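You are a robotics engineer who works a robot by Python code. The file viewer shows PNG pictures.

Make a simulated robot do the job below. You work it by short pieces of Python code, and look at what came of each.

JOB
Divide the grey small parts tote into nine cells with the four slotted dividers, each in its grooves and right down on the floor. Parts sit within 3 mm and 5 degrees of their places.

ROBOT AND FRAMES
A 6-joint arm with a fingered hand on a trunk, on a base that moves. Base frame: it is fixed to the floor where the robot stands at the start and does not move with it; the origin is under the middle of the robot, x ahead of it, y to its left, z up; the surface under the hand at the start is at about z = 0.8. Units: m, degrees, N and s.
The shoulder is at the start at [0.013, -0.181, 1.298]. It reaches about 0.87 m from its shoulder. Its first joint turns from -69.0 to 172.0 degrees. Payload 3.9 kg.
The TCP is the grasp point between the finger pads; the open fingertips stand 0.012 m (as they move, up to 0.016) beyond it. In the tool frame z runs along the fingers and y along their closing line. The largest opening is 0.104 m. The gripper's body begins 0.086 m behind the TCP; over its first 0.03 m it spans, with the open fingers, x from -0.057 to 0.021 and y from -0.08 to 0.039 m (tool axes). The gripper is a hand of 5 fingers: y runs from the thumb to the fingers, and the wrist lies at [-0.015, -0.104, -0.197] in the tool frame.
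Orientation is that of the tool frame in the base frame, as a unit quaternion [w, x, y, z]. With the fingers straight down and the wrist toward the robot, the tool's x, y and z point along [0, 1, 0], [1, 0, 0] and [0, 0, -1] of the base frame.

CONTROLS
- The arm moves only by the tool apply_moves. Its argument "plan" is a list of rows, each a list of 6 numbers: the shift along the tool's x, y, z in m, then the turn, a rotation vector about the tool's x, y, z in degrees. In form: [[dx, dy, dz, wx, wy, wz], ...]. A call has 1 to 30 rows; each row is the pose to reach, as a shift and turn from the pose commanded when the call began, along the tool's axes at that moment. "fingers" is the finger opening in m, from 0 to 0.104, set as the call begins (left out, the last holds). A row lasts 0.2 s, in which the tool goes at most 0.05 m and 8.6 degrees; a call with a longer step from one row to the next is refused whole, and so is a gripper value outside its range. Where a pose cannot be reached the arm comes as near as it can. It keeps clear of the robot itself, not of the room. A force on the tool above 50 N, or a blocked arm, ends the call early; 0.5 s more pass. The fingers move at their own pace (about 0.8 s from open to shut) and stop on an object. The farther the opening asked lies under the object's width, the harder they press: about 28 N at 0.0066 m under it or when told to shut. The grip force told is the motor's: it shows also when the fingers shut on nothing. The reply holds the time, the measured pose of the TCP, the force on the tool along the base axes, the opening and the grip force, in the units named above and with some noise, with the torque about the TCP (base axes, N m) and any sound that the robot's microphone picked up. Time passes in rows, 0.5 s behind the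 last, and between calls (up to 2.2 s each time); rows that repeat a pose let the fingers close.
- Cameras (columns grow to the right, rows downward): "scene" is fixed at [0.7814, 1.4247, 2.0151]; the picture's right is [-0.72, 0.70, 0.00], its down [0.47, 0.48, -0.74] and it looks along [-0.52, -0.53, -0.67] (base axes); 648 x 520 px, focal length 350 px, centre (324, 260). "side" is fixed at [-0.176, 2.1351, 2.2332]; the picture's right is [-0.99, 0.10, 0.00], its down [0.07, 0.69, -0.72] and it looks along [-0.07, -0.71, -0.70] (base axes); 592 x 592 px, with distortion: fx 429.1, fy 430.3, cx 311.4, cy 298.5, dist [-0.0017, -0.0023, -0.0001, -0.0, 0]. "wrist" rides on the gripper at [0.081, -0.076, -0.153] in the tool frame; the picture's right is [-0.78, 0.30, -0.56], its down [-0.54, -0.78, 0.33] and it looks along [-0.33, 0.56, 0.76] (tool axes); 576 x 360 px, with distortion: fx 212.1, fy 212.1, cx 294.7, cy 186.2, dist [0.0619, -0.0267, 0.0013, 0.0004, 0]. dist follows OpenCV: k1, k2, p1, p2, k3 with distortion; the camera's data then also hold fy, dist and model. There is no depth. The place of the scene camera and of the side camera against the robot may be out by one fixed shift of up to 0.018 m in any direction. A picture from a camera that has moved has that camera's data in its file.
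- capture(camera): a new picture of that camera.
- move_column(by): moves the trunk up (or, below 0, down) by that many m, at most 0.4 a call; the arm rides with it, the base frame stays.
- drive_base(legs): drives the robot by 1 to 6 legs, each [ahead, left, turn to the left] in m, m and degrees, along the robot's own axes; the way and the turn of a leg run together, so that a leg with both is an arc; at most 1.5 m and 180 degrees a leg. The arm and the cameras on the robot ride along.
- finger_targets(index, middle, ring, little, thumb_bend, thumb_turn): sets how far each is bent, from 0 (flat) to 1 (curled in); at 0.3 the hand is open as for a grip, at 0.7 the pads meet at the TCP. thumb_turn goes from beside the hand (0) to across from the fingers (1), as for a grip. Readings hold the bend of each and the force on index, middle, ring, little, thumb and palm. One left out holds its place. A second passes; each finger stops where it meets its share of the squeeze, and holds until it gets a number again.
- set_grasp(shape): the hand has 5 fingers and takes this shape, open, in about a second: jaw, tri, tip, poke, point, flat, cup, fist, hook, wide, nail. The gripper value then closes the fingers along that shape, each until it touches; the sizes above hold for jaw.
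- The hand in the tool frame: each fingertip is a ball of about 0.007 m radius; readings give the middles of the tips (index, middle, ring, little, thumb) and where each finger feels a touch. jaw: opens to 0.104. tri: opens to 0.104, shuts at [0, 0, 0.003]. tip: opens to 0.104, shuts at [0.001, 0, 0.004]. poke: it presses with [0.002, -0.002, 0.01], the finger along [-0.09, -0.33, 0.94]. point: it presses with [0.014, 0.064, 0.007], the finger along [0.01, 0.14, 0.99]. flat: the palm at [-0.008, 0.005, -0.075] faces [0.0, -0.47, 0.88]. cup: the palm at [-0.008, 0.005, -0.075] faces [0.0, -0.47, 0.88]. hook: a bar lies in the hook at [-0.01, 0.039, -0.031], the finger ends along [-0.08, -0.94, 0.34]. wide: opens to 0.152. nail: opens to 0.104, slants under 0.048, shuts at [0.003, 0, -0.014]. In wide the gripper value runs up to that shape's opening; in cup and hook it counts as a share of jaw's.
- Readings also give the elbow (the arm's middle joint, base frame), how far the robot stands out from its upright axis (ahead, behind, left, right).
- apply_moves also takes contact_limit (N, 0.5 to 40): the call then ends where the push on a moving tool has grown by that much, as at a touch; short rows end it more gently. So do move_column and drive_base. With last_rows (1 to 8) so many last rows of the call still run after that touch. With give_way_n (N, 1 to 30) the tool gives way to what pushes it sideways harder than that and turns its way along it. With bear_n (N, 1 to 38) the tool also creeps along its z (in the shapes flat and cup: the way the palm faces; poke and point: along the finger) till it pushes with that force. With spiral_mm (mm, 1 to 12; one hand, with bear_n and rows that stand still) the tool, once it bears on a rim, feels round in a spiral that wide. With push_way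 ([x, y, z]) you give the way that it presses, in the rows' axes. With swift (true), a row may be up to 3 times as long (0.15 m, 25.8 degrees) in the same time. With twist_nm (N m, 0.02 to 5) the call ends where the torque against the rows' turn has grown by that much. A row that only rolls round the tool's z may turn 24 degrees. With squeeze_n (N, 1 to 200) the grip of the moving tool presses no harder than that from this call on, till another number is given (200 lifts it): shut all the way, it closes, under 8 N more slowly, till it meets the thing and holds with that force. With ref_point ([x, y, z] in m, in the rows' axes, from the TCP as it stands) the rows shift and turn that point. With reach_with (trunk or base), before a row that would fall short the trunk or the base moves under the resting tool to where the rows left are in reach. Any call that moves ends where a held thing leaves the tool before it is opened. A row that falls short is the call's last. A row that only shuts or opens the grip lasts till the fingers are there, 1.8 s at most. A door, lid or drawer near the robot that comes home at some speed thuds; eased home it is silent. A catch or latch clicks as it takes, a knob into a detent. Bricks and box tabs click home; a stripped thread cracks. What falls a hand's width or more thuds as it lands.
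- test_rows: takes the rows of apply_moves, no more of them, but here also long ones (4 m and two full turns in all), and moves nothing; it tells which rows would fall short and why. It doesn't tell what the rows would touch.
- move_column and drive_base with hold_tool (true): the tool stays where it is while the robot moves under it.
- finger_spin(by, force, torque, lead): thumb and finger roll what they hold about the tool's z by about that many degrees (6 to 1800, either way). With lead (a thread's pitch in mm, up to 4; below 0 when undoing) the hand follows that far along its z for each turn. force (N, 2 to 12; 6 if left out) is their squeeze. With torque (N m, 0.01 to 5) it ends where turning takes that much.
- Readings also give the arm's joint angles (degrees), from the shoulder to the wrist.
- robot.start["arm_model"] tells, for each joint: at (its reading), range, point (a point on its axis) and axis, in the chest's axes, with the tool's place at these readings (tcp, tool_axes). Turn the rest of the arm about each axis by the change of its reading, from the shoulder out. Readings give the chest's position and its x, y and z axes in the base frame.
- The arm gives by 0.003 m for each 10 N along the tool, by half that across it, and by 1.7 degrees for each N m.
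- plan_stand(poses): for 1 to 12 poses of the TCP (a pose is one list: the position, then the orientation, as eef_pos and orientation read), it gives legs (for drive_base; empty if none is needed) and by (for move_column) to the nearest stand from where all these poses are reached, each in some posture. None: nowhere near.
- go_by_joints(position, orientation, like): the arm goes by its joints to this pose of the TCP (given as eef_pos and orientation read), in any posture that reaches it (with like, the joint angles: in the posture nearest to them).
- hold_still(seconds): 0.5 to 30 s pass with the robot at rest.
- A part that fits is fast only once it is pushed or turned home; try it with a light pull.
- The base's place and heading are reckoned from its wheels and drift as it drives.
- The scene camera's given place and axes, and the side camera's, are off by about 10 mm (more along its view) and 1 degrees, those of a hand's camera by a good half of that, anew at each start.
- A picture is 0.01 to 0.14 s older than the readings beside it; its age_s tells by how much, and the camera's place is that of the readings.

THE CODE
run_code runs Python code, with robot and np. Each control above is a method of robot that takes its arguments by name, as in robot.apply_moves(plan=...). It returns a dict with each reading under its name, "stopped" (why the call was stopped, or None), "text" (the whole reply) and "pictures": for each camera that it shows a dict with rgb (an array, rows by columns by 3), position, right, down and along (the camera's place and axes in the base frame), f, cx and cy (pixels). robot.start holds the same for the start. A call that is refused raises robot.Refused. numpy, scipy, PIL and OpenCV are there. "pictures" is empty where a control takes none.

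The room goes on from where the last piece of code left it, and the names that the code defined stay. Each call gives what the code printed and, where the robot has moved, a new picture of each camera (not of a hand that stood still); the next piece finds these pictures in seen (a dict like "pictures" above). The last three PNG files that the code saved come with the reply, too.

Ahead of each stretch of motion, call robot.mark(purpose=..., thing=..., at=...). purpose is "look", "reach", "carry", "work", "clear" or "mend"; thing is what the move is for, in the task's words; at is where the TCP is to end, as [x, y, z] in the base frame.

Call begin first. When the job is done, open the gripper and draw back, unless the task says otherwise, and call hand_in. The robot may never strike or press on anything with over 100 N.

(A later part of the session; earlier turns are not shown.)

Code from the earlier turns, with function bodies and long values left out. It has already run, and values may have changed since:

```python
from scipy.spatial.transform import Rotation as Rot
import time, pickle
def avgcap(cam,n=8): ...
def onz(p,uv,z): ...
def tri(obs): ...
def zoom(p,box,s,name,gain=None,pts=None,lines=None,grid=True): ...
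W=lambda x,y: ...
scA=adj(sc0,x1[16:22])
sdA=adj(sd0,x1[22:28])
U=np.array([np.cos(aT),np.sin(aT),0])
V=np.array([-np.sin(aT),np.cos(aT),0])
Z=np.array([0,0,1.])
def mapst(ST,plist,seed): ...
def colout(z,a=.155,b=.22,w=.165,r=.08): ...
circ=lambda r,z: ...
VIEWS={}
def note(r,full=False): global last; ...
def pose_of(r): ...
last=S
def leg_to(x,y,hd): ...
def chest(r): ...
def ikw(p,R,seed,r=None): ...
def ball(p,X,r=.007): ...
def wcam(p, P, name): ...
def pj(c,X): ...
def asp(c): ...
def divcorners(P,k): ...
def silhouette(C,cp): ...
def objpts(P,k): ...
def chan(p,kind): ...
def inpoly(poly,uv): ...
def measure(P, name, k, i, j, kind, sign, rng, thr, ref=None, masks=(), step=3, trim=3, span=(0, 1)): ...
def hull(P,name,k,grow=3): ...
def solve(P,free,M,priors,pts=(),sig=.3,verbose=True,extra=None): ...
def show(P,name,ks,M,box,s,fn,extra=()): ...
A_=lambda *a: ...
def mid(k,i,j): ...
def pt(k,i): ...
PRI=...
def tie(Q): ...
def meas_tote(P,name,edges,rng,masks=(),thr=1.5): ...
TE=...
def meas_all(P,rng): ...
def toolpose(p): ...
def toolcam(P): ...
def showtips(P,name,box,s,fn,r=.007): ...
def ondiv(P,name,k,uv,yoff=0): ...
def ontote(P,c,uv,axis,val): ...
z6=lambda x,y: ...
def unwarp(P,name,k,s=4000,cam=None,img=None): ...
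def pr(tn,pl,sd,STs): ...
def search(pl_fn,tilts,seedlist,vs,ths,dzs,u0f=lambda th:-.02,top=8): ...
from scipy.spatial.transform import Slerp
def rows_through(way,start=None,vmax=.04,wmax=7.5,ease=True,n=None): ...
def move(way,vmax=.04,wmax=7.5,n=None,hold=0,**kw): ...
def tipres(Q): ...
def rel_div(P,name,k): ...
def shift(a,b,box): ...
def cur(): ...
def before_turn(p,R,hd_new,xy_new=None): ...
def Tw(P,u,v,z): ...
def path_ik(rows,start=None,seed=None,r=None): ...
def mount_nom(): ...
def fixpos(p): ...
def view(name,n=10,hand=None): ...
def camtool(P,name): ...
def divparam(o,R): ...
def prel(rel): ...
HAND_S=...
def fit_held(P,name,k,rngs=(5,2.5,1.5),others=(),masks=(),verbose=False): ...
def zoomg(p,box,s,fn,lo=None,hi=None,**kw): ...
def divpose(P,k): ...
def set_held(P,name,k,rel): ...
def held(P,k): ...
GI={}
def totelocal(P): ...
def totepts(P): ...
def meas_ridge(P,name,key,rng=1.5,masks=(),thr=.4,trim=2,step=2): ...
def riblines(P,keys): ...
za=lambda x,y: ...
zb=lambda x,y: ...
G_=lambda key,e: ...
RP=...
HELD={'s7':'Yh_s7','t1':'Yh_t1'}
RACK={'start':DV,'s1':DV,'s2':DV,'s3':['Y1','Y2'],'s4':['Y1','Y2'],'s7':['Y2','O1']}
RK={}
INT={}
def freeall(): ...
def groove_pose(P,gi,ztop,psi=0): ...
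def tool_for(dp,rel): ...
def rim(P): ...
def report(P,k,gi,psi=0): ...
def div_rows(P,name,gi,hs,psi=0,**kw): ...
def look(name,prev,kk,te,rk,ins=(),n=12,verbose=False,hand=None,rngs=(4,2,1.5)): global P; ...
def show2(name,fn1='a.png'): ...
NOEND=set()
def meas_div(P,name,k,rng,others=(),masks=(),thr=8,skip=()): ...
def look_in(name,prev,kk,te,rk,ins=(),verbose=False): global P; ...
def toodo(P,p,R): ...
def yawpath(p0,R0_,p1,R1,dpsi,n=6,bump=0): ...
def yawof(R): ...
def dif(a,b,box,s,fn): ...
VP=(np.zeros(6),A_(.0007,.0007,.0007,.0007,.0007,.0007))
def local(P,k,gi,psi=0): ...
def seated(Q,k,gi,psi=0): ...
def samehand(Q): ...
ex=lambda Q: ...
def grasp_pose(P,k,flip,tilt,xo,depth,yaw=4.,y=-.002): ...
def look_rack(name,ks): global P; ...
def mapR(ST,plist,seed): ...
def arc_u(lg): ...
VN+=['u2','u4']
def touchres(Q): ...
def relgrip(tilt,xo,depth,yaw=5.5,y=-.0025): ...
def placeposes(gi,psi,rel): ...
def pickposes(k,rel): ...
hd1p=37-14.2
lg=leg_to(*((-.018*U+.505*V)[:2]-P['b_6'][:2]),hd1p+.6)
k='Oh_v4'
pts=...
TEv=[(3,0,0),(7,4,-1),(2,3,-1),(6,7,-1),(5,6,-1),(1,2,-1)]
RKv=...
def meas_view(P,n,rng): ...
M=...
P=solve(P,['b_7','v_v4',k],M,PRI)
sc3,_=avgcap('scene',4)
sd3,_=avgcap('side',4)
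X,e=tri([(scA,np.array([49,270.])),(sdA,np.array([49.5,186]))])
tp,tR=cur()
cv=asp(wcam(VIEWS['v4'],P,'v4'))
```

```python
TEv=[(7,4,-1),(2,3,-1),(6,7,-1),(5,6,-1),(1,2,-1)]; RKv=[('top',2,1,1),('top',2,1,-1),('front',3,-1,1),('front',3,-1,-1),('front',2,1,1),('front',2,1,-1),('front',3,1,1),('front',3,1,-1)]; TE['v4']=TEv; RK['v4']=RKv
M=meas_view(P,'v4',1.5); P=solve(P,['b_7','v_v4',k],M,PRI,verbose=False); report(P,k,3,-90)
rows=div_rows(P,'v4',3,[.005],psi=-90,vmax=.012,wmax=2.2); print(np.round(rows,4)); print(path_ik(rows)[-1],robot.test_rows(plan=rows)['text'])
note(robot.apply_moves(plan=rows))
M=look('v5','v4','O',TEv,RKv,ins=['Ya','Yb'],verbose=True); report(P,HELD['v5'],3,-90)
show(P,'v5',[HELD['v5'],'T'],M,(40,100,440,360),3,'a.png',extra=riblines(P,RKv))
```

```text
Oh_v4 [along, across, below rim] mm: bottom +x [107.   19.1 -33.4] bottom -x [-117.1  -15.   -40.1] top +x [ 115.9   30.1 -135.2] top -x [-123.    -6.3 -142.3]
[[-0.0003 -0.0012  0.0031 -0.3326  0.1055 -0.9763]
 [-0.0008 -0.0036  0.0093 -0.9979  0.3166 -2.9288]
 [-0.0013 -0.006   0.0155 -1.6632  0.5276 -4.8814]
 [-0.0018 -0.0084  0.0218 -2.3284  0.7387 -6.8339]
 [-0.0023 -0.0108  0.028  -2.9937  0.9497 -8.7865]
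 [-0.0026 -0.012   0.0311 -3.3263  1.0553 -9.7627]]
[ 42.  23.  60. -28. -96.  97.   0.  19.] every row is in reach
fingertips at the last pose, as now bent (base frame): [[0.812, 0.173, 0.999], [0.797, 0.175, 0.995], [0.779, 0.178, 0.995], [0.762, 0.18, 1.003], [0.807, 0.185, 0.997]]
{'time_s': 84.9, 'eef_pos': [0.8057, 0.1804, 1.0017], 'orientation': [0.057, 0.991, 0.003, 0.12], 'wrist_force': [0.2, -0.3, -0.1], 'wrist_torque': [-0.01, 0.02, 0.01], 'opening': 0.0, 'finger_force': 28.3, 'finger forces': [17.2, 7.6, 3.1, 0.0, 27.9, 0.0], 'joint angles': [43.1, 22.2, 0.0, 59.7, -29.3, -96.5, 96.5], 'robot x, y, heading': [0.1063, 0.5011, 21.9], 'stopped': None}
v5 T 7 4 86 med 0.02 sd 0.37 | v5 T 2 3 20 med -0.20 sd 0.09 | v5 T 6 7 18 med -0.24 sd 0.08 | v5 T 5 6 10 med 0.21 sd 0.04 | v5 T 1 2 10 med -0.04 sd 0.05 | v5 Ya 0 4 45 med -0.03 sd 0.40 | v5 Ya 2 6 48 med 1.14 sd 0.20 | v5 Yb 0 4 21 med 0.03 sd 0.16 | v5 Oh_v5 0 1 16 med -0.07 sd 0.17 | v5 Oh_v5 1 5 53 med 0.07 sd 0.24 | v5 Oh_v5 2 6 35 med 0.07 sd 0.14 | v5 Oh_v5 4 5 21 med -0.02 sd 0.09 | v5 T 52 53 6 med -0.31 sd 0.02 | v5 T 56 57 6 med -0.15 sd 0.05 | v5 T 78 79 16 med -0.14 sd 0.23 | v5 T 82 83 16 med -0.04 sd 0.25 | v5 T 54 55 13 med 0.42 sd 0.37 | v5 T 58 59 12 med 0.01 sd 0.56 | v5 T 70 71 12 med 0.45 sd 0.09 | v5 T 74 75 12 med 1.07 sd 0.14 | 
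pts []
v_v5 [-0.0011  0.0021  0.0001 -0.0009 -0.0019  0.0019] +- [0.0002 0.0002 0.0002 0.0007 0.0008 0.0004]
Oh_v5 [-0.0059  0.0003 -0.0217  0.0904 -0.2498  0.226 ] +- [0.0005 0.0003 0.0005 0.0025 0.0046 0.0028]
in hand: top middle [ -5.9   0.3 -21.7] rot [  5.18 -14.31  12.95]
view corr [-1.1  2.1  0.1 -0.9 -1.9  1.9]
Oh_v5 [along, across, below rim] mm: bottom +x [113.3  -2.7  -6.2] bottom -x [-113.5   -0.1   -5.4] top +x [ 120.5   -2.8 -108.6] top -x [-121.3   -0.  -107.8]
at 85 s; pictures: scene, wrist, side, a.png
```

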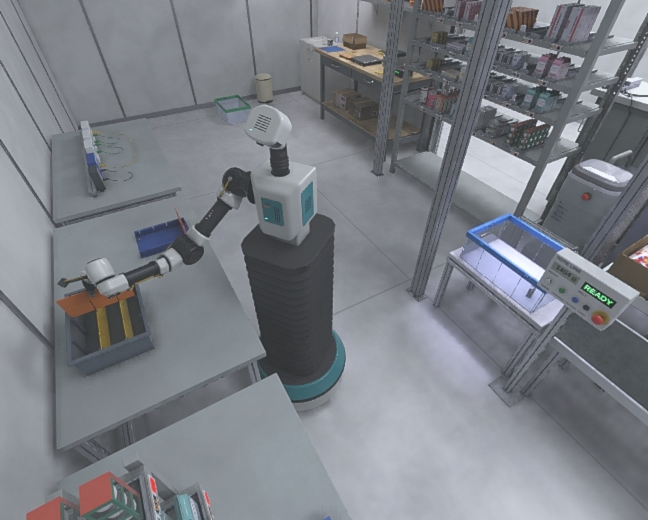

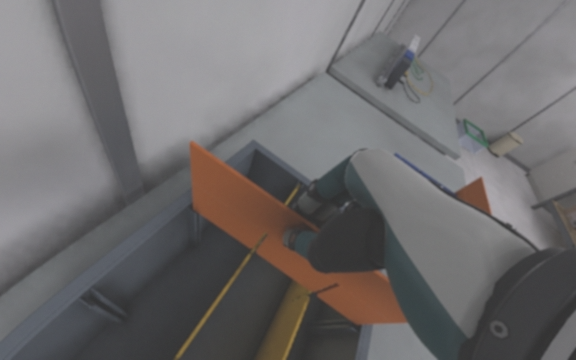

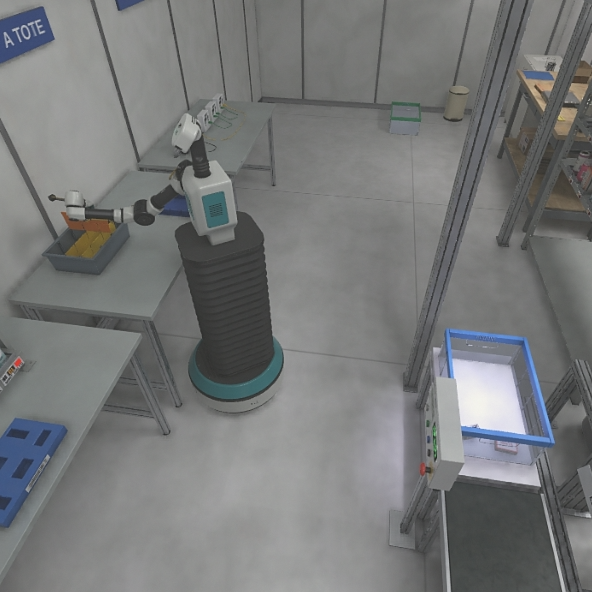

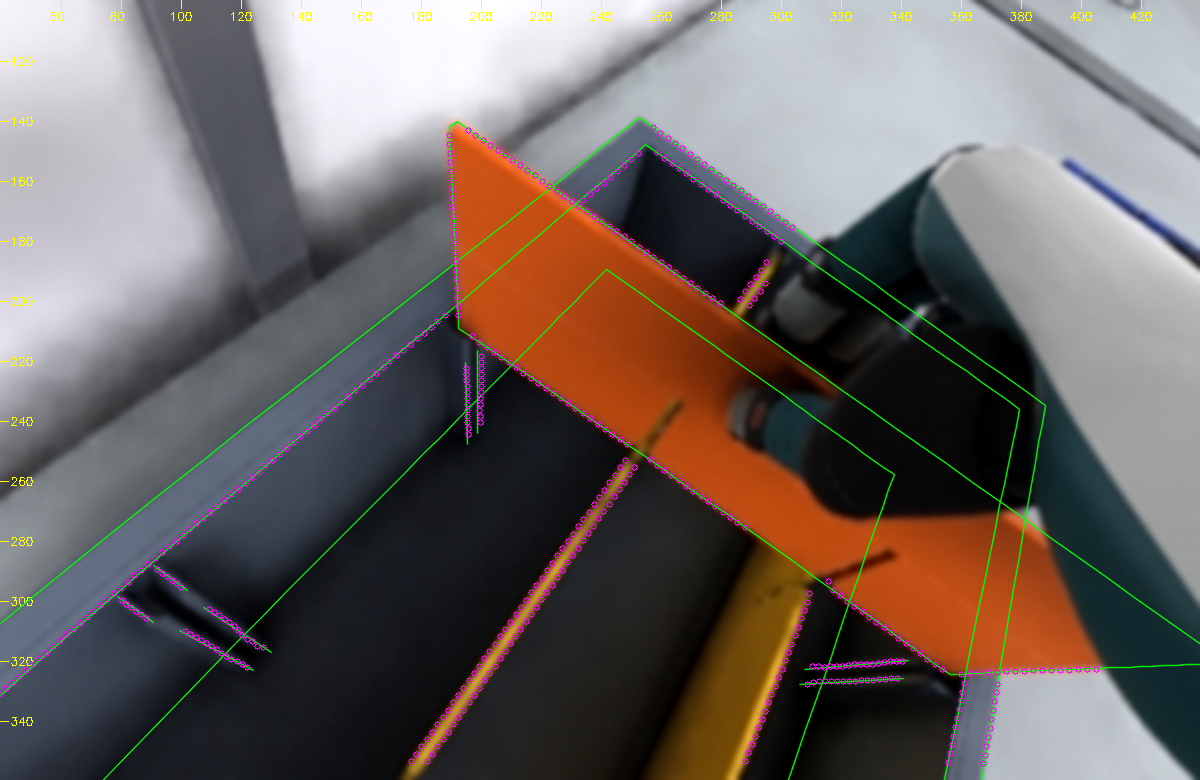

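```python
VN+=['u6','u9','v1','v2','v4','v5']; VIEWS['u9']['ses']=8; P['b_8']=P['b_5'].copy(); PRI['b_8']=PRI['b_5']; P['v_u9'][:]=P['v_u9']
for n in VN: PRI['v_'+n]=VP
for n in('u6','v5'): PRI['v_'+n]=(np.zeros(6),A_(.001,.001,.001,.001,.001,.003))
RK['u9']=[('top',0,1,1),('top',1,1,1),('top',2,-1,1),('top',2,-1,-1),('top',3,-1,1),('top',3,-1,-1),('front',2,1,1),('front',2,1,-1),('front',3,1,1),('front',3,1,-1)]
PRI['G']=(P['G'].copy(),.003)
ex=lambda Q:np.r_[tie(Q),tipres(Q),touchres(Q),seated(Q,'Ya',0),seated(Q,'Yb',1),seated(Q,'Yh_t4',0),samehand(Q)]
t=time.time()
M=[m for n in VN for m in meas_view(P,n,1.5)]; M=[m for m in M if not(m['name']=='v5' and m['k']=='Ya' and m['i']==2)]
Q=solve(P,freeall()+['Ya','Yb','fl'],M,PRI,RP[:8],extra=ex,verbose=False); print(time.time()-t)
for k_ in['mt','mr','df','Ly','Lo','Hy','Ho','tap','Td','TH','G','rib','fl','b_7','v_v4','v_v5']: print(k_,P[k_].round(4),Q[k_].round(4))
_=solve(Q,['fl'],[m for m in M if m['name'] in('u9','v4','v5')],PRI,extra=ex); report(Q,'Oh_v5',3,-90); report(Q,'Ya',0); report(Q,'Yb',1)
c=wcam(VIEWS['v5'],Q,'v5')
zoomg(VIEWS['v5'],(165,185,275,275),9,'b.png',hi=120,lines=[pj(c,L) for L in riblines(Q,[g for g in GI if g[1]==3 and g[2]==1])])
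zoomg(VIEWS['v5'],(280,265,380,350),10,'c.png',hi=120)
```

```text
40.2528395652771
mt [ 0.0001 -0.0028  0.0013] [-0.0002 -0.0028  0.001 ]
mr [0.0101 0.0069 0.0111] [0.0105 0.0076 0.0112]
df [0.0002] [-0.0001]
Ly [0.1707] [0.1714]
Lo [0.1209] [0.1215]
Hy [0.1035] [0.104]
Ho [0.1024] [0.1041]
tap [0.0075] [0.0076]
Td [0.137  0.1868 0.0139 0.1178 0.1688 0.006 ] [0.1371 0.187  0.0139 0.1177 0.1689 0.006 ]
TH [0.1153] [0.1155]
G [ 0.0301 -0.0548  0.0752 -0.0335] [ 0.03   -0.055   0.0751 -0.0348]
rib [0.0045 0.0035 0.0119 0.0022] [0.0045 0.0035 0.0118 0.0019]
fl [0.0068] [0.0066]
b_7 [ 0.0042  0.0026 -0.0212] [ 0.003   0.0005 -0.0174]
v_v4 [ 0.      0.     -0.0003  0.0003 -0.0001 -0.    ] [ 0.0002 -0.0006 -0.0004  0.0002  0.0003 -0.0001]
v_v5 [-0.0011  0.0021  0.0001 -0.0009 -0.0019  0.0019] [-0.0004  0.0012  0.0002  0.     -0.0001  0.0019]
u9 T 0 1 78 med -0.04 sd 0.07 | u9 T 4 5 80 med 0.10 sd 0.09 | u9 T 5 6 106 med 0.08 sd 0.13 | u9 T 6 7 18 med 0.05 sd 0.07 | u9 T 3 0 49 med -0.09 sd 0.15 | u9 T 2 3 19 med 0.01 sd 0.04 | u9 Ya 1 5 5 med 0.04 sd 0.07 | u9 Ya 2 6 57 med -0.08 sd 0.10 | u9 Yb 2 6 94 med 0.03 sd 0.20 | u9 T 20 21 7 med 0.13 sd 0.10 | u9 T 36 37 10 med 0.05 sd 0.14 | u9 T 60 61 10 med -0.41 sd 0.12 | u9 T 64 65 10 med 0.05 sd 0.07 | u9 T 76 77 6 med 0.15 sd 0.10 | u9 T 80 81 4 med 0.17 sd 0.15 | u9 T 54 55 13 med -0.11 sd 0.06 | u9 T 58 59 13 med -0.02 sd 0.05 | u9 T 70 71 11 med -0.29 sd 0.03 | u9 T 74 75 11 med 0.34 sd 0.03 | v4 T 7 4 66 med -0.05 sd 0.16 | v4 T 2 3 26 med 0.06 sd 0.07 | v4 T 6 7 24 med -0.06 sd 0.06 | v4 T 5 6 13 med 0.05 sd 0.06 | v4 T 1 2 10 med -0.13 sd 0.07 | v4 Ya 0 4 43 med 0.08 sd 0.14 | v4 Yb 0 4 23 med 0.08 sd 0.35 | v4 Oh_v4 0 1 16 med -0.02 sd 0.09 | v4 Oh_v4 1 5 52 med 0.04 sd 0.23 | v4 Oh_v4 2 6 33 med 0.04 sd 0.14 | v4 Oh_v4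 4 5 21 med 0.01 sd 0.06 | v4 T 52 53 5 med -0.04 sd 0.04 | v4 T 56 57 5 med -0.31 sd 0.18 | v4 T 78 79 13 med -0.09 sd 0.10 | v4 T 82 83 11 med 0.03 sd 0.08 | v4 T 54 55 12 med 0.22 sd 0.17 | v4 T 58 59 11 med 0.02 sd 0.05 | v4 T 70 71 8 med -0.08 sd 0.15 | v4 T 74 75 8 med 0.17 sd 0.15 | v5 T 7 4 86 med 0.00 sd 0.15 | v5 T 2 3 20 med -0.03 sd 0.03 | v5 T 6 7 18 med -0.09 sd 0.04 | v5 T 5 6 10 med 0.15 sd 0.06 | v5 T 1 2 10 med -0.07 sd 0.05 | v5 Ya 0 4 45 med 0.04 sd 0.15 | v5 Yb 0 4 21 med -0.04 sd 0.17 | v5 Oh_v5 0 1 16 med -0.03 sd 0.11 | v5 Oh_v5 1 5 53 med 0.01 sd 0.24 | v5 Oh_v5 2 6 35 med 0.04 sd 0.14 | v5 Oh_v5 4 5 21 med -0.00 sd 0.08 | v5 T 52 53 6 med -0.21 sd 0.03 | v5 T 56 57 6 med -0.04 sd 0.04 | v5 T 78 79 16 med -0.14 sd 0.23 | v5 T 82 83 16 med -0.00 sd 0.23 | v5 T 54 55 13 med 0.55 sd 0.37 | v5 T 58 59 12 med 0.11 sd 0.55 | v5 T 70 71 12 med -0.27 sd 0.08 | v5 T 74 75 12 med 0.31 sd 0.09 | 
pts []
fl [0.0066] +- [0.0001]
Oh_v5 [along, across, below rim] mm: bottom +x [114.   -3.4  -4.6] bottom -x [-113.8    0.2   -4.2] top +x [ 121.3   -4.  -108.7] top -x [-121.6   -0.2 -108.3]
Ya [along, across, below rim] mm: bottom +x [163.7   0.4 108.9] bottom -x [-163.9   -0.3  108.7] top +x [171.3   0.5   4.9] top -x [-171.4   -0.3    4.7]
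Yb [along, across, below rim] mm: bottom +x [163.7  -0.1 108.9] bottom -x [-163.9    0.1  108.9] top +x [171.3  -0.    4.9] top -x [-171.4    0.2    4.9]
at 85 s; pictures: b.png, c.png
```

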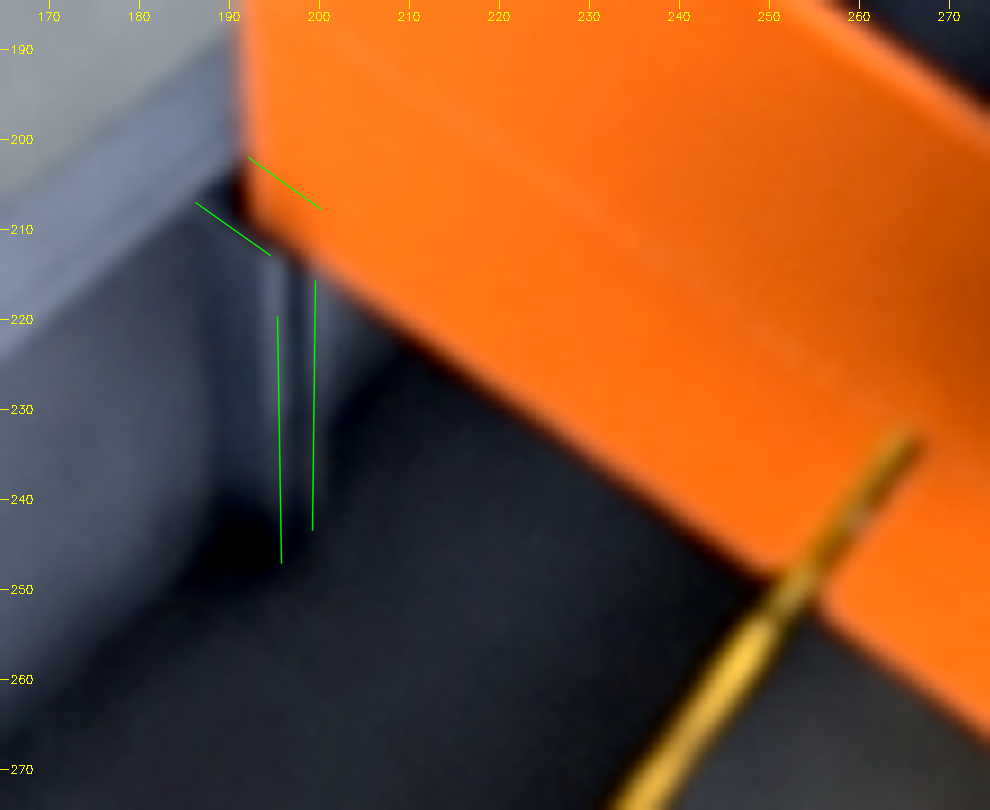

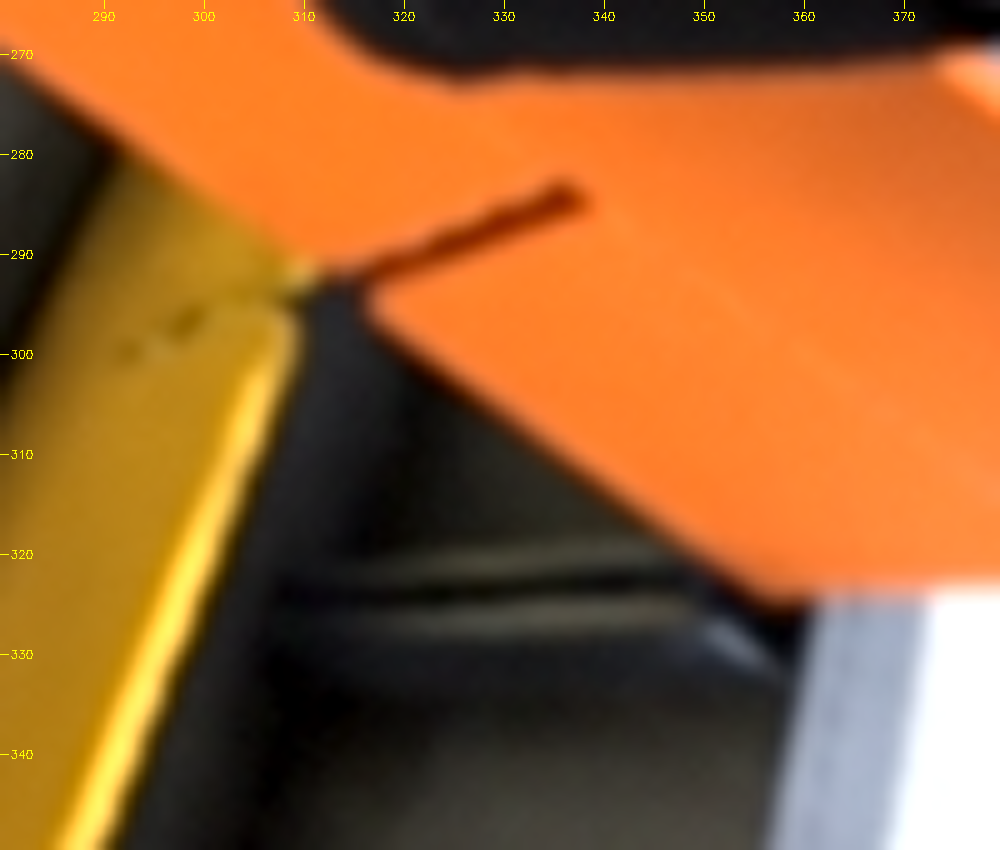

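```python
P=Q
r1=div_rows(P,'v5',3,[.002],psi=-90,n=3); r2=[div_rows(P,'v5',3,[h],psi=-90,n=1)[0] for h in(-.003,-.008,-.013,-.018,-.024)]
print(np.round(r1+r2,4))
note(robot.apply_moves(plan=r1+r2,contact_limit=4))
NOEND.add('Oh_v6'); M=look_in('v6','v5','O',TEv,RKv,ins=['Ya','Yb']); report(P,HELD['v6'],3,-90)
zoomg(VIEWS['v6'],(165,170,275,275),9,'b.png',hi=130); zoomg(VIEWS['v6'],(280,265,390,355),9,'c.png',hi=130)
```

```text
[[-0.0003  0.0005  0.0006  0.0186 -0.036   0.2322]
 [-0.0008  0.0014  0.0019  0.0558 -0.1081  0.6965]
 [-0.001   0.0018  0.0025  0.0744 -0.1442  0.9287]
 [-0.0022  0.0013  0.0073  0.0744 -0.1442  0.9287]
 [-0.0034  0.0007  0.0122  0.0744 -0.1442  0.9287]
 [-0.0046  0.0001  0.017   0.0744 -0.1442  0.9287]
 [-0.0058 -0.0005  0.0218  0.0744 -0.1442  0.9287]
 [-0.0072 -0.0012  0.0276  0.0744 -0.1442  0.9287]]
{'time_s': 86.5, 'eef_pos': [0.8069, 0.1781, 0.9959], 'orientation': [0.055, 0.991, -0.003, 0.121], 'wrist_force': [-0.3, 0.1, 1.2], 'wrist_torque': [-0.02, 0.04, 0.02], 'opening': 0.0, 'finger_force': 28.4, 'finger forces': [17.1, 7.7, 3.1, 0.0, 28.0, 0.1], 'joint angles': [42.9, 22.3, 0.0, 58.9, -28.8, -96.1, 97.7], 'robot x, y, heading': [0.1063, 0.5011, 21.9], 'stopped': "stopped in row 6: the force on the tool changed by as much as was asked; the commanded pose now lies on the row's line, as far along as the tool got"}
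in hand: top middle [ -6.    0.4 -22.4] rot [  5.5  -15.13  11.46]
view corr [-0.6  1.4  0.1  0.4 -0.3  4. ]
Oh_v6 [along, across, below rim] mm: bottom +x [113.   -4.4   2.2] bottom -x [-114.6    2.    -0.7] top +x [ 121.9   -3.7 -101.7] top -x [-120.9    3.1 -104.8]
at 87 s; pictures: scene, wrist, side, b.png, c.png
```

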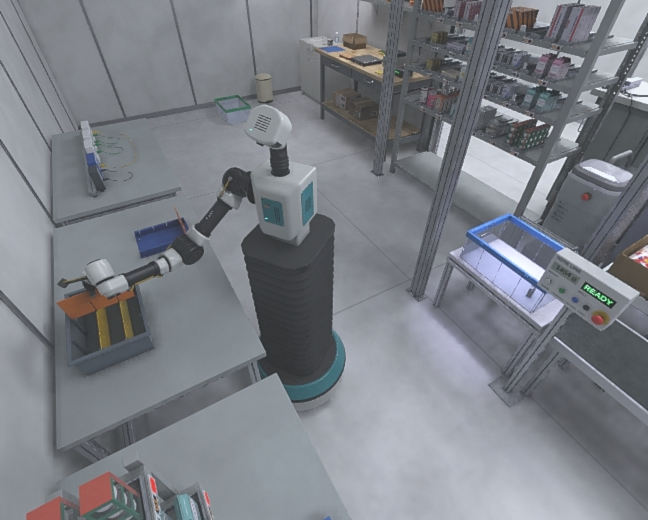

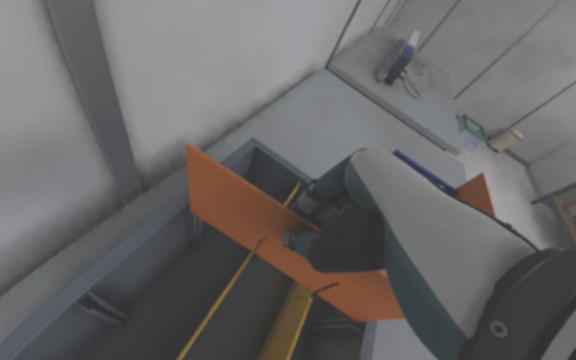

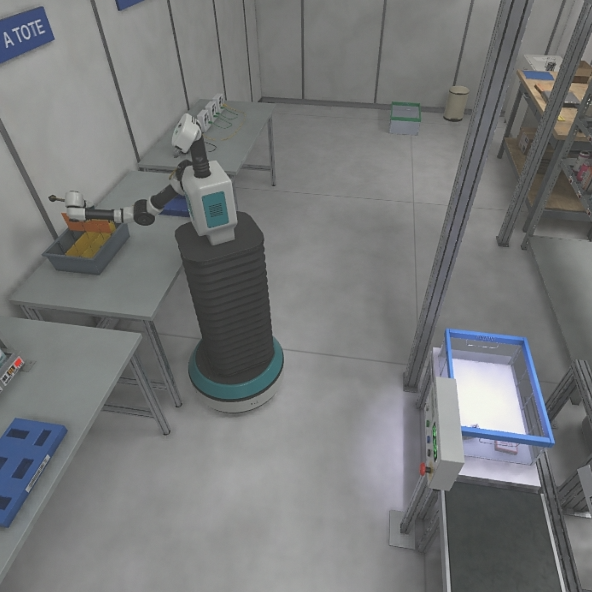

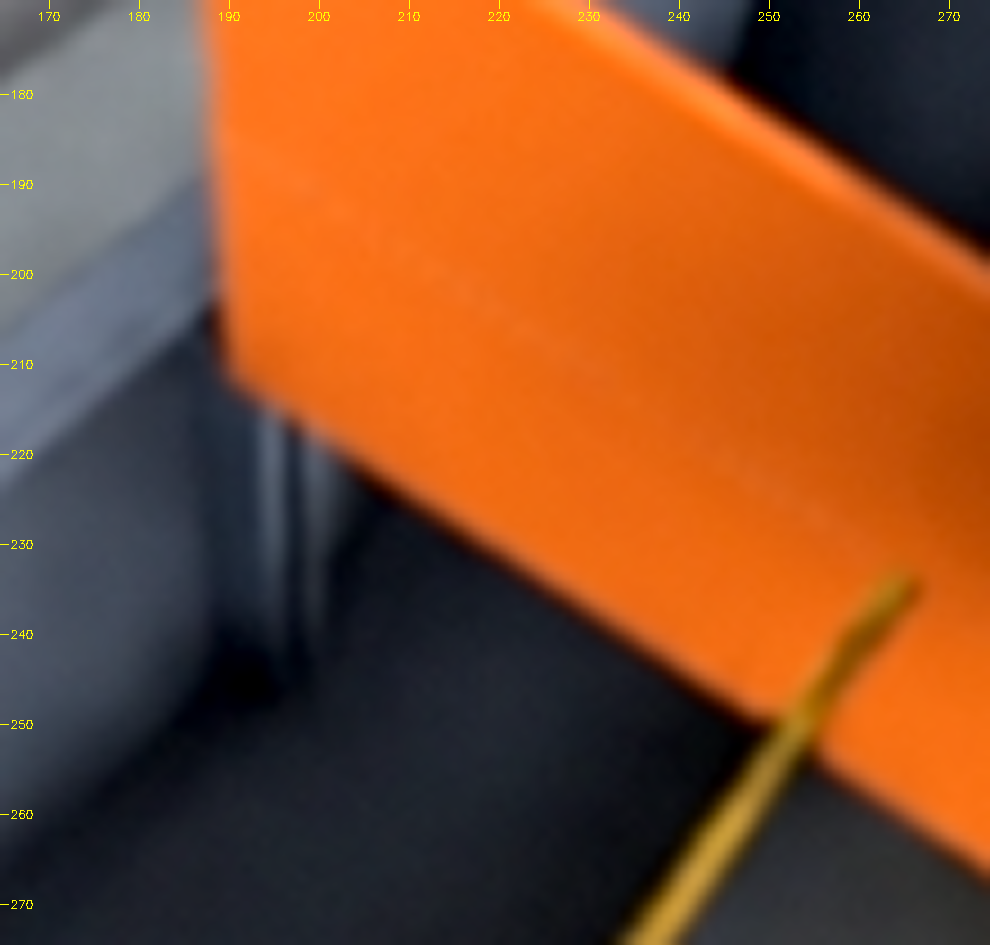

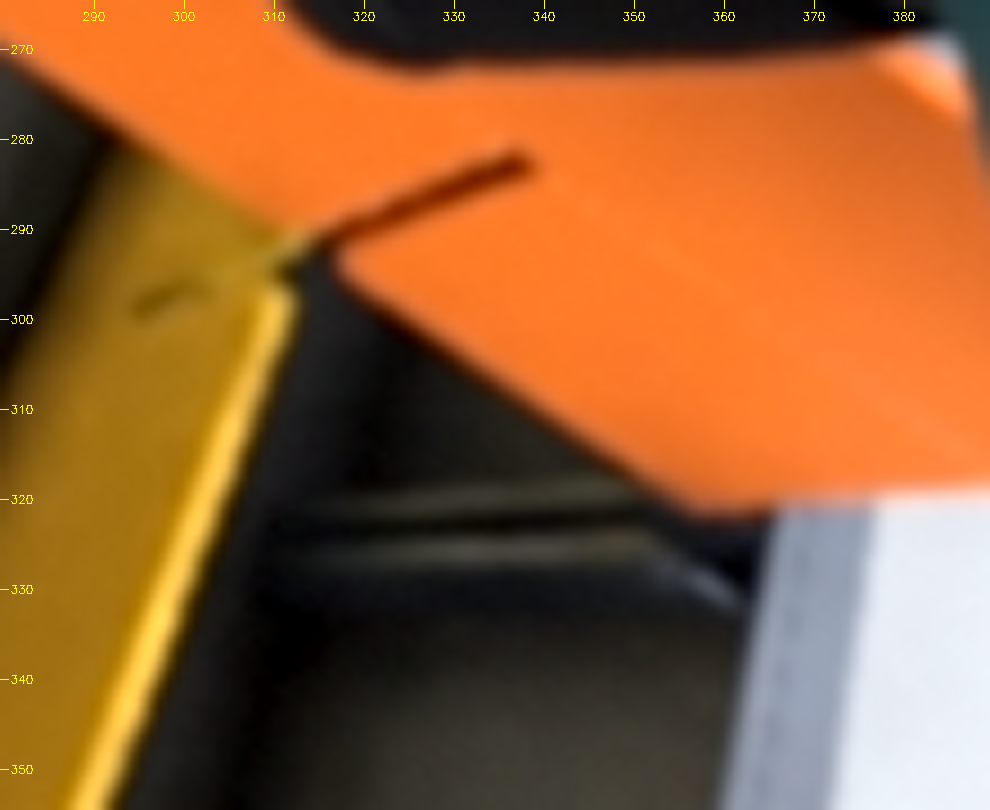

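```python
k='Oh_v6'; NOEND.discard(k); PRI[k]=(P[k].copy(),A_(.02,.02,.02,.1,.1,.1))
for rng in(2.5,1.5):
    M=[m for m in meas_view(P,'v6',rng) if not(m['k']=='Ya' and m['i']==2)]; P=solve(P,['v_v6',k],M,PRI,verbose=False)
prel(held(P,k)); report(P,k,3,-90)
robot.mark(purpose='mend',thing='first orange divider',at=(np.array(last['eef_pos'])+.003*Z).round(3).tolist())
tp,tR=camtool(P,'v6'); tg=tool_for(groove_pose(P,3,rim(P)+.0015+P['Ho'][0],-90),held(P,k))
rows=rows_through([(tp+.003*Z,tR)],start=(tp,tR),n=1)+[rows_through([(tp+.003*Z+(tg[0]-tp-.003*Z)*t,Slerp([0,1],Rot.from_matrix([tR,tg[1]]))(t).as_matrix())],start=(tp,tR),n=1)[0] for t in(.3,.7,1)]
print(np.round(rows,4)); note(robot.apply_moves(plan=rows))
M=look('v7','v6','O',TEv,RKv,ins=['Ya','Yb']); report(P,HELD['v7'],3,-90)
```

```text
in hand: top middle [ -5.7   0.6 -21.7] rot [  5.45 -14.41  11.16]
Oh_v6 [along, across, below rim] mm: bottom +x [114.7  -4.9   1.4] bottom -x [-112.9    2.8    1.3] top +x [ 122.4   -4.3 -102.7] top -x [-120.4    3.9 -102.8]
[[ 0.0007  0.0003 -0.0029 -0.     -0.     -0.    ]
 [ 0.0004  0.0005 -0.0029 -0.2765 -0.085   0.5251]
 [-0.      0.0007 -0.0029 -0.6451 -0.1983  1.2251]
 [-0.0004  0.0008 -0.003  -0.9216 -0.2833  1.7502]]
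{'time_s': 87.8, 'eef_pos': [0.8045, 0.1785, 0.9996], 'orientation': [0.061, 0.991, -0.018, 0.12], 'wrist_force': [-0.3, -0.9, -0.4], 'wrist_torque': [0.05, 0.02, 0.0], 'opening': 0.0, 'finger_force': 27.9, 'finger forces': [15.5, 10.6, 2.9, 0.0, 28.8, 0.1], 'joint angles': [43.7, 22.0, 0.0, 58.1, -29.9, -97.1, 98.8], 'robot x, y, heading': [0.1063, 0.5011, 21.9], 'stopped': None}
in hand: top middle [ -6.    0.2 -21.7] rot [  5.44 -13.13  12.3 ]
view corr [-0.3  0.9 -0.2  0.  -0.3  1.6]
Oh_v7 [along, across, below rim] mm: bottom +x [115.5   0.8  -4.2] bottom -x [-112.1   -2.7    1.3] top +x [ 120.6    1.5 -108.4] top -x [-122.3   -2.2 -102.5]
at 88 s; pictures: scene, wrist, side
```

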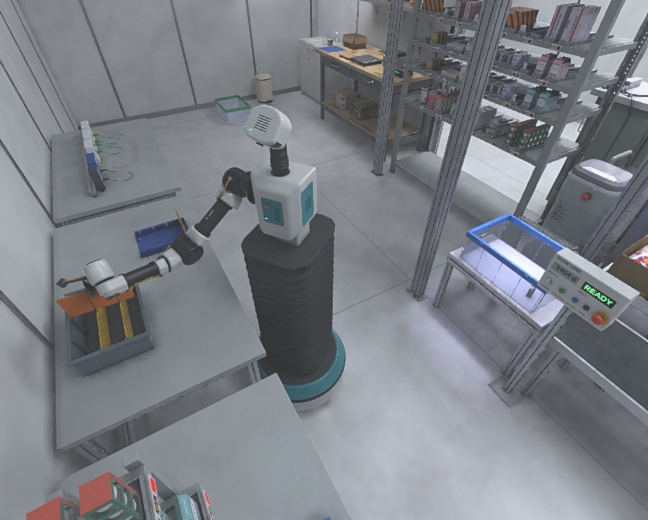

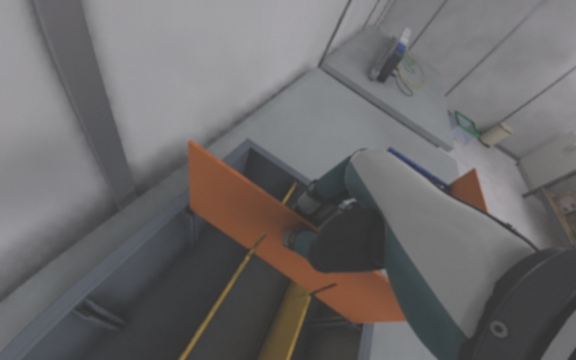

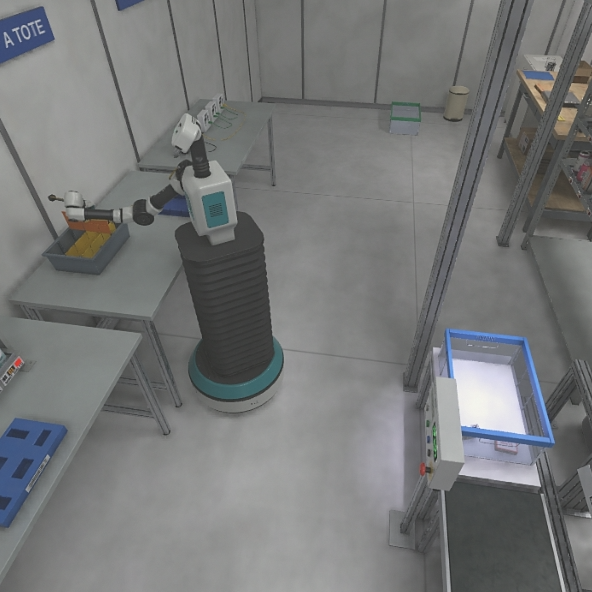

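```python
robot.mark(purpose='carry',thing='first orange divider',at=(np.array(last['eef_pos'])-.11*Z).round(3).tolist())
r1=div_rows(P,'v7',3,[.001],psi=-90,n=2); r2=[div_rows(P,'v7',3,[h],psi=-90,n=1)[0] for h in(-.003,-.008,-.013,-.018,-.024)]
print(np.round(r1+r2,4))
note(robot.apply_moves(plan=r1+r2,contact_limit=5))
M=look_in('v8','v7','O',TEv,RKv,ins=['Ya','Yb']); report(P,HELD['v8'],3,-90)
zoomg(VIEWS['v8'],(165,170,275,275),9,'b.png',hi=130); zoomg(VIEWS['v8'],(280,265,390,355),9,'c.png',hi=130)
```

```text
[[ 0.0001  0.0001  0.0004  0.0761 -0.665  -0.5183]
 [ 0.0001  0.0003  0.0008  0.1521 -1.3301 -1.0365]
 [-0.0008 -0.0002  0.0046  0.1521 -1.3301 -1.0365]
 [-0.002  -0.0008  0.0094  0.1521 -1.3301 -1.0365]
 [-0.0032 -0.0013  0.0142  0.1521 -1.3301 -1.0365]
 [-0.0044 -0.0019  0.0191  0.1521 -1.3301 -1.0365]
 [-0.0059 -0.0026  0.0248  0.1521 -1.3301 -1.0365]]
{'time_s': 89.2, 'eef_pos': [0.8052, 0.1778, 0.9966], 'orientation': [0.063, 0.992, -0.013, 0.108], 'wrist_force': [0.5, 0.0, 2.4], 'wrist_torque': [0.01, 0.0, 0.01], 'opening': 0.0, 'finger_force': 28.0, 'finger forces': [16.0, 9.9, 3.4, 0.0, 29.1, 0.1], 'joint angles': [44.6, 21.8, 0.0, 56.1, -30.2, -96.6, 97.9], 'robot x, y, heading': [0.1063, 0.5011, 21.9], 'stopped': "stopped in row 5: the force on the tool changed by as much as was asked; the commanded pose now lies on the row's line, as far along as the tool got"}
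in hand: top middle [ -6.    0.1 -21.9] rot [  5.57 -13.51  13.83]
view corr [-0.2  0.7  0.4  0.3  0.3  2.4]
Oh_v8 [along, across, below rim] mm: bottom +x [114.6   2.9   1.6] bottom -x [-113.1   -4.4    1.1] top +x [ 122.4    3.5 -102.4] top -x [-120.4   -4.3 -103. ]
at 89 s; pictures: scene, wrist, side, b.png, c.png
```

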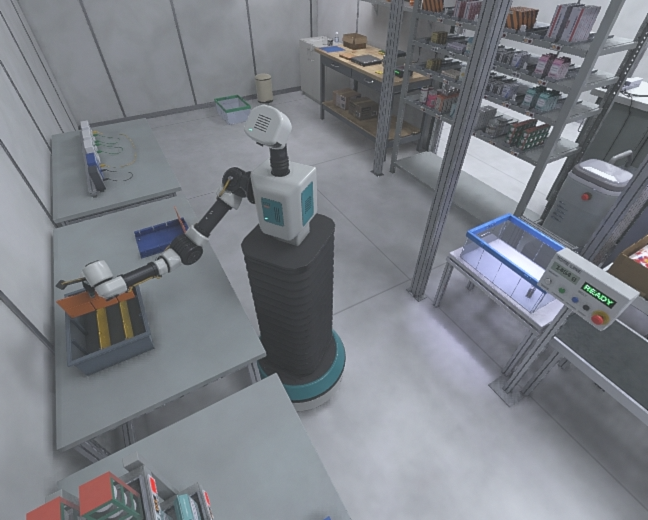

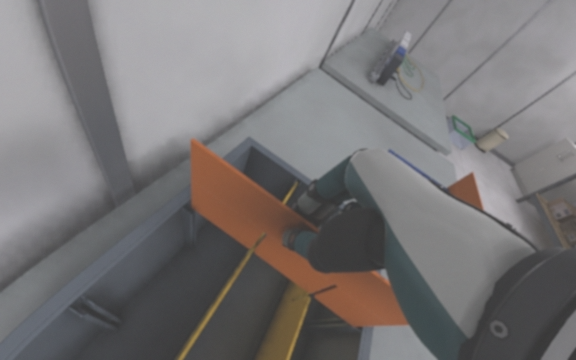

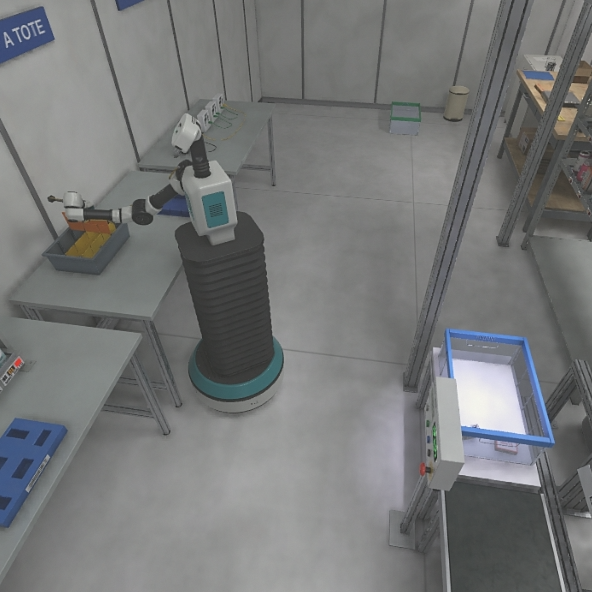

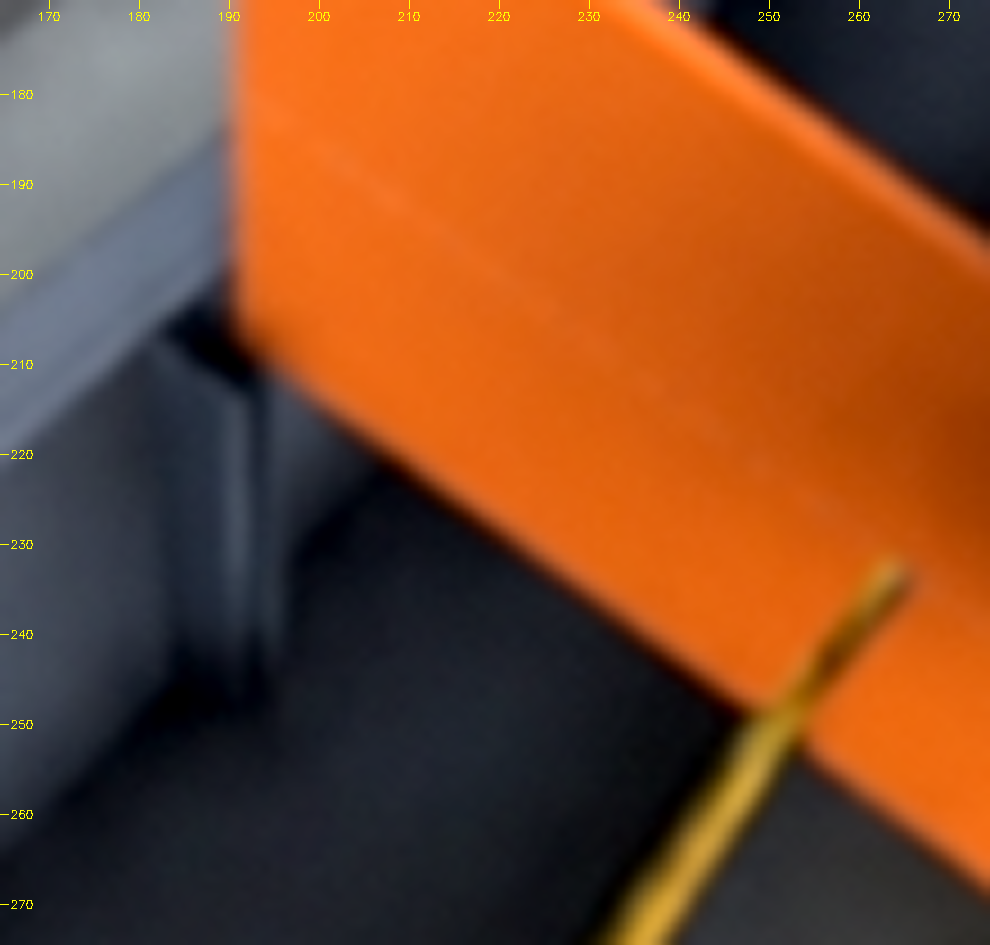

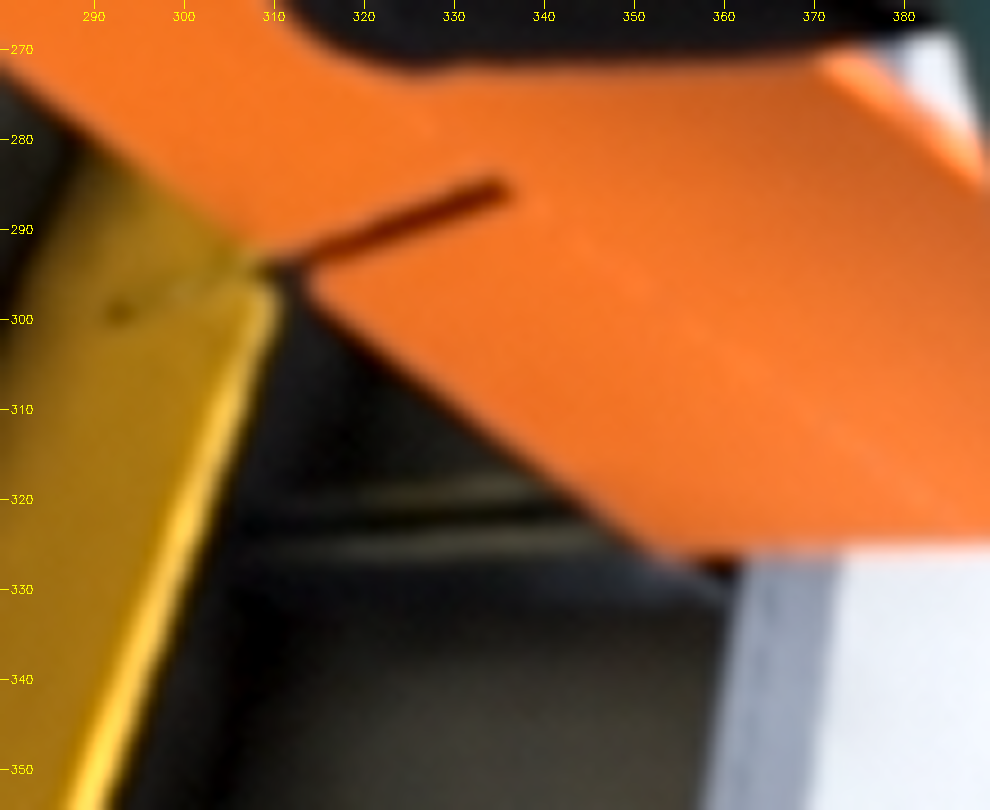

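```python
k='Oh_v8'; NOEND.discard(k); PRI[k]=(P[k].copy(),A_(.02,.02,.02,.1,.1,.1))
for rng in(2.5,1.5):
    M=[m for m in meas_view(P,'v8',rng) if not(m['k']=='Ya' and m['i']==2)]; P=solve(P,['v_v8',k],M,PRI,verbose=False)
prel(held(P,k)); report(P,k,3,-90)
tp,tR=camtool(P,'v8'); o,R=divpose(P,k); L=local(P,k,3,-90); og,Rg_=groove_pose(P,3,rim(P),-90)
yawerr=np.arctan2(L[0,1]-L[1,1],L[0,0]-L[1,0]); cen=L[:2].mean(0); print(np.degrees(yawerr),cen)
def swivel(f,g):
    Qz=Rot.from_rotvec(-f*yawerr*Rg_[:,2]).as_matrix(); o2=o-g*(cen[1]*Rg_[:,1]+cen[0]*Rg_[:,0])
    return rows_through([tool_for((o2,Qz@R),held(P,k))],start=(tp,tR),n=1)[0]
rows=[swivel(f,min(1,f)) for f in(.25,.5,.75,1,1.25,1.5,1.5,1.25,1,1)]
pw=(tR.T@(-Z)).tolist(); print(np.round(rows,4),pw)
robot.mark(purpose='work',thing='first orange divider',at=(np.array(last['eef_pos'])-.02*Z).round(3).tolist())
note(robot.apply_moves(plan=rows,bear_n=3,push_way=pw),True)
M=look_in('v9','v8','O',TEv,RKv,ins=['Ya','Yb']); report(P,HELD['v9'],3,-90)
zoomg(VIEWS['v9'],(165,170,275,275),9,'b.png',hi=130); zoomg(VIEWS['v9'],(280,265,390,355),9,'c.png',hi=130)
```

```text
in hand: top middle [ -5.8  -0.1 -21.9] rot [  5.48 -13.27  13.73]
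Oh_v8 [along, across, below rim] mm: bottom +x [115.1   2.7   1.1] bottom -x [-112.6   -4.2    1.5] top +x [ 122.5    3.1 -103. ] top -x [-120.3   -4.3 -102.6]
1.7362631071168075 [ 0.00127316 -0.00074898  0.00128003]
[[-0.0003  0.     -0.0001  0.0946  0.0523 -0.4204]
 [-0.0006  0.0001 -0.0001  0.1891  0.1045 -0.8408]
 [-0.001   0.0001 -0.0002  0.2837  0.1568 -1.2612]
 [-0.0013  0.0002 -0.0003  0.3782  0.209  -1.6816]
 [-0.0013  0.0001 -0.0003  0.4728  0.2613 -2.102 ]
 [-0.0013  0.     -0.0003  0.5673  0.3135 -2.5224]
 [-0.0013  0.     -0.0003  0.5673  0.3135 -2.5224]
 [-0.0013  0.0001 -0.0003  0.4728  0.2613 -2.102 ]
 [-0.0013  0.0002 -0.0003  0.3782  0.209  -1.6816]
 [-0.0013  0.0002 -0.0003  0.3782  0.209  -1.6816]] [-0.2178264421804393, -0.12039016866978242, 0.9685338653731589]
time_s: 91.7
eef_pos: [0.804, 0.1776, 0.9889]
orientation: [0.059, 0.992, 0.007, 0.107]
wrist_force: [-0.2, -0.7, -0.9]
wrist_torque: [-0.04, 0.0, 0.05]
opening: 0.0
finger_force: 27.6
shape: jaw
bend: [0.7, 0.71, 0.72, 0.72, 0.7, 1.0]
finger forces: [16.9, 7.8, 3.2, 0.0, 28.0, 0.0]
fingertips: [[0.0045, 0.007, 0.0042], [-0.0142, 0.0033, 0.0037], [-0.0269, -0.0005, 0.0006], [-0.042, 0.0009, -0.013], [-0.0001, -0.0059, 0.0027]]
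touch: [[0.006, 0.0032, 0.0036], [-0.0118, -0.0022, 0.0036], [-0.0264, -0.0059, -0.0005], -, [-0.0008, -0.002, 0.0033]]
joint angles: [42.8, 22.0, 0.0, 57.9, -29.2, -95.7, 96.5]
elbow: [0.4455, 0.3032, 1.0917]
joints allow a turn about the tool's z of: [30.0, -180.0]
trunk travel left (down, up): [-0.4, 0.057]
robot x, y, heading: [0.1063, 0.5011, 21.9]
stands out: [0.575, 0.316, 0.296, 0.59]
chest position: [0.0868, 0.4843, 1.2967]
chest axes: [[0.9266, 0.3759, -0.0113], [-0.3758, 0.9267, 0.0033], [0.0117, 0.0011, 0.9999]]
in hand: top middle [ -5.8  -0.1 -21.9] rot [  5.48 -14.09  14.42]
view corr [-0.8  2.  -0.4 -0.2 -0.4  1. ]
Oh_v9 [along, across, below rim] mm: bottom +x [110.8   0.2  11. ] bottom -x [-116.9   -1.2    6.6] top +x [120.4   0.4 -93. ] top -x [-122.5   -1.1  -97.6]
at 92 s; pictures: scene, wrist, side, b.png, c.png
```

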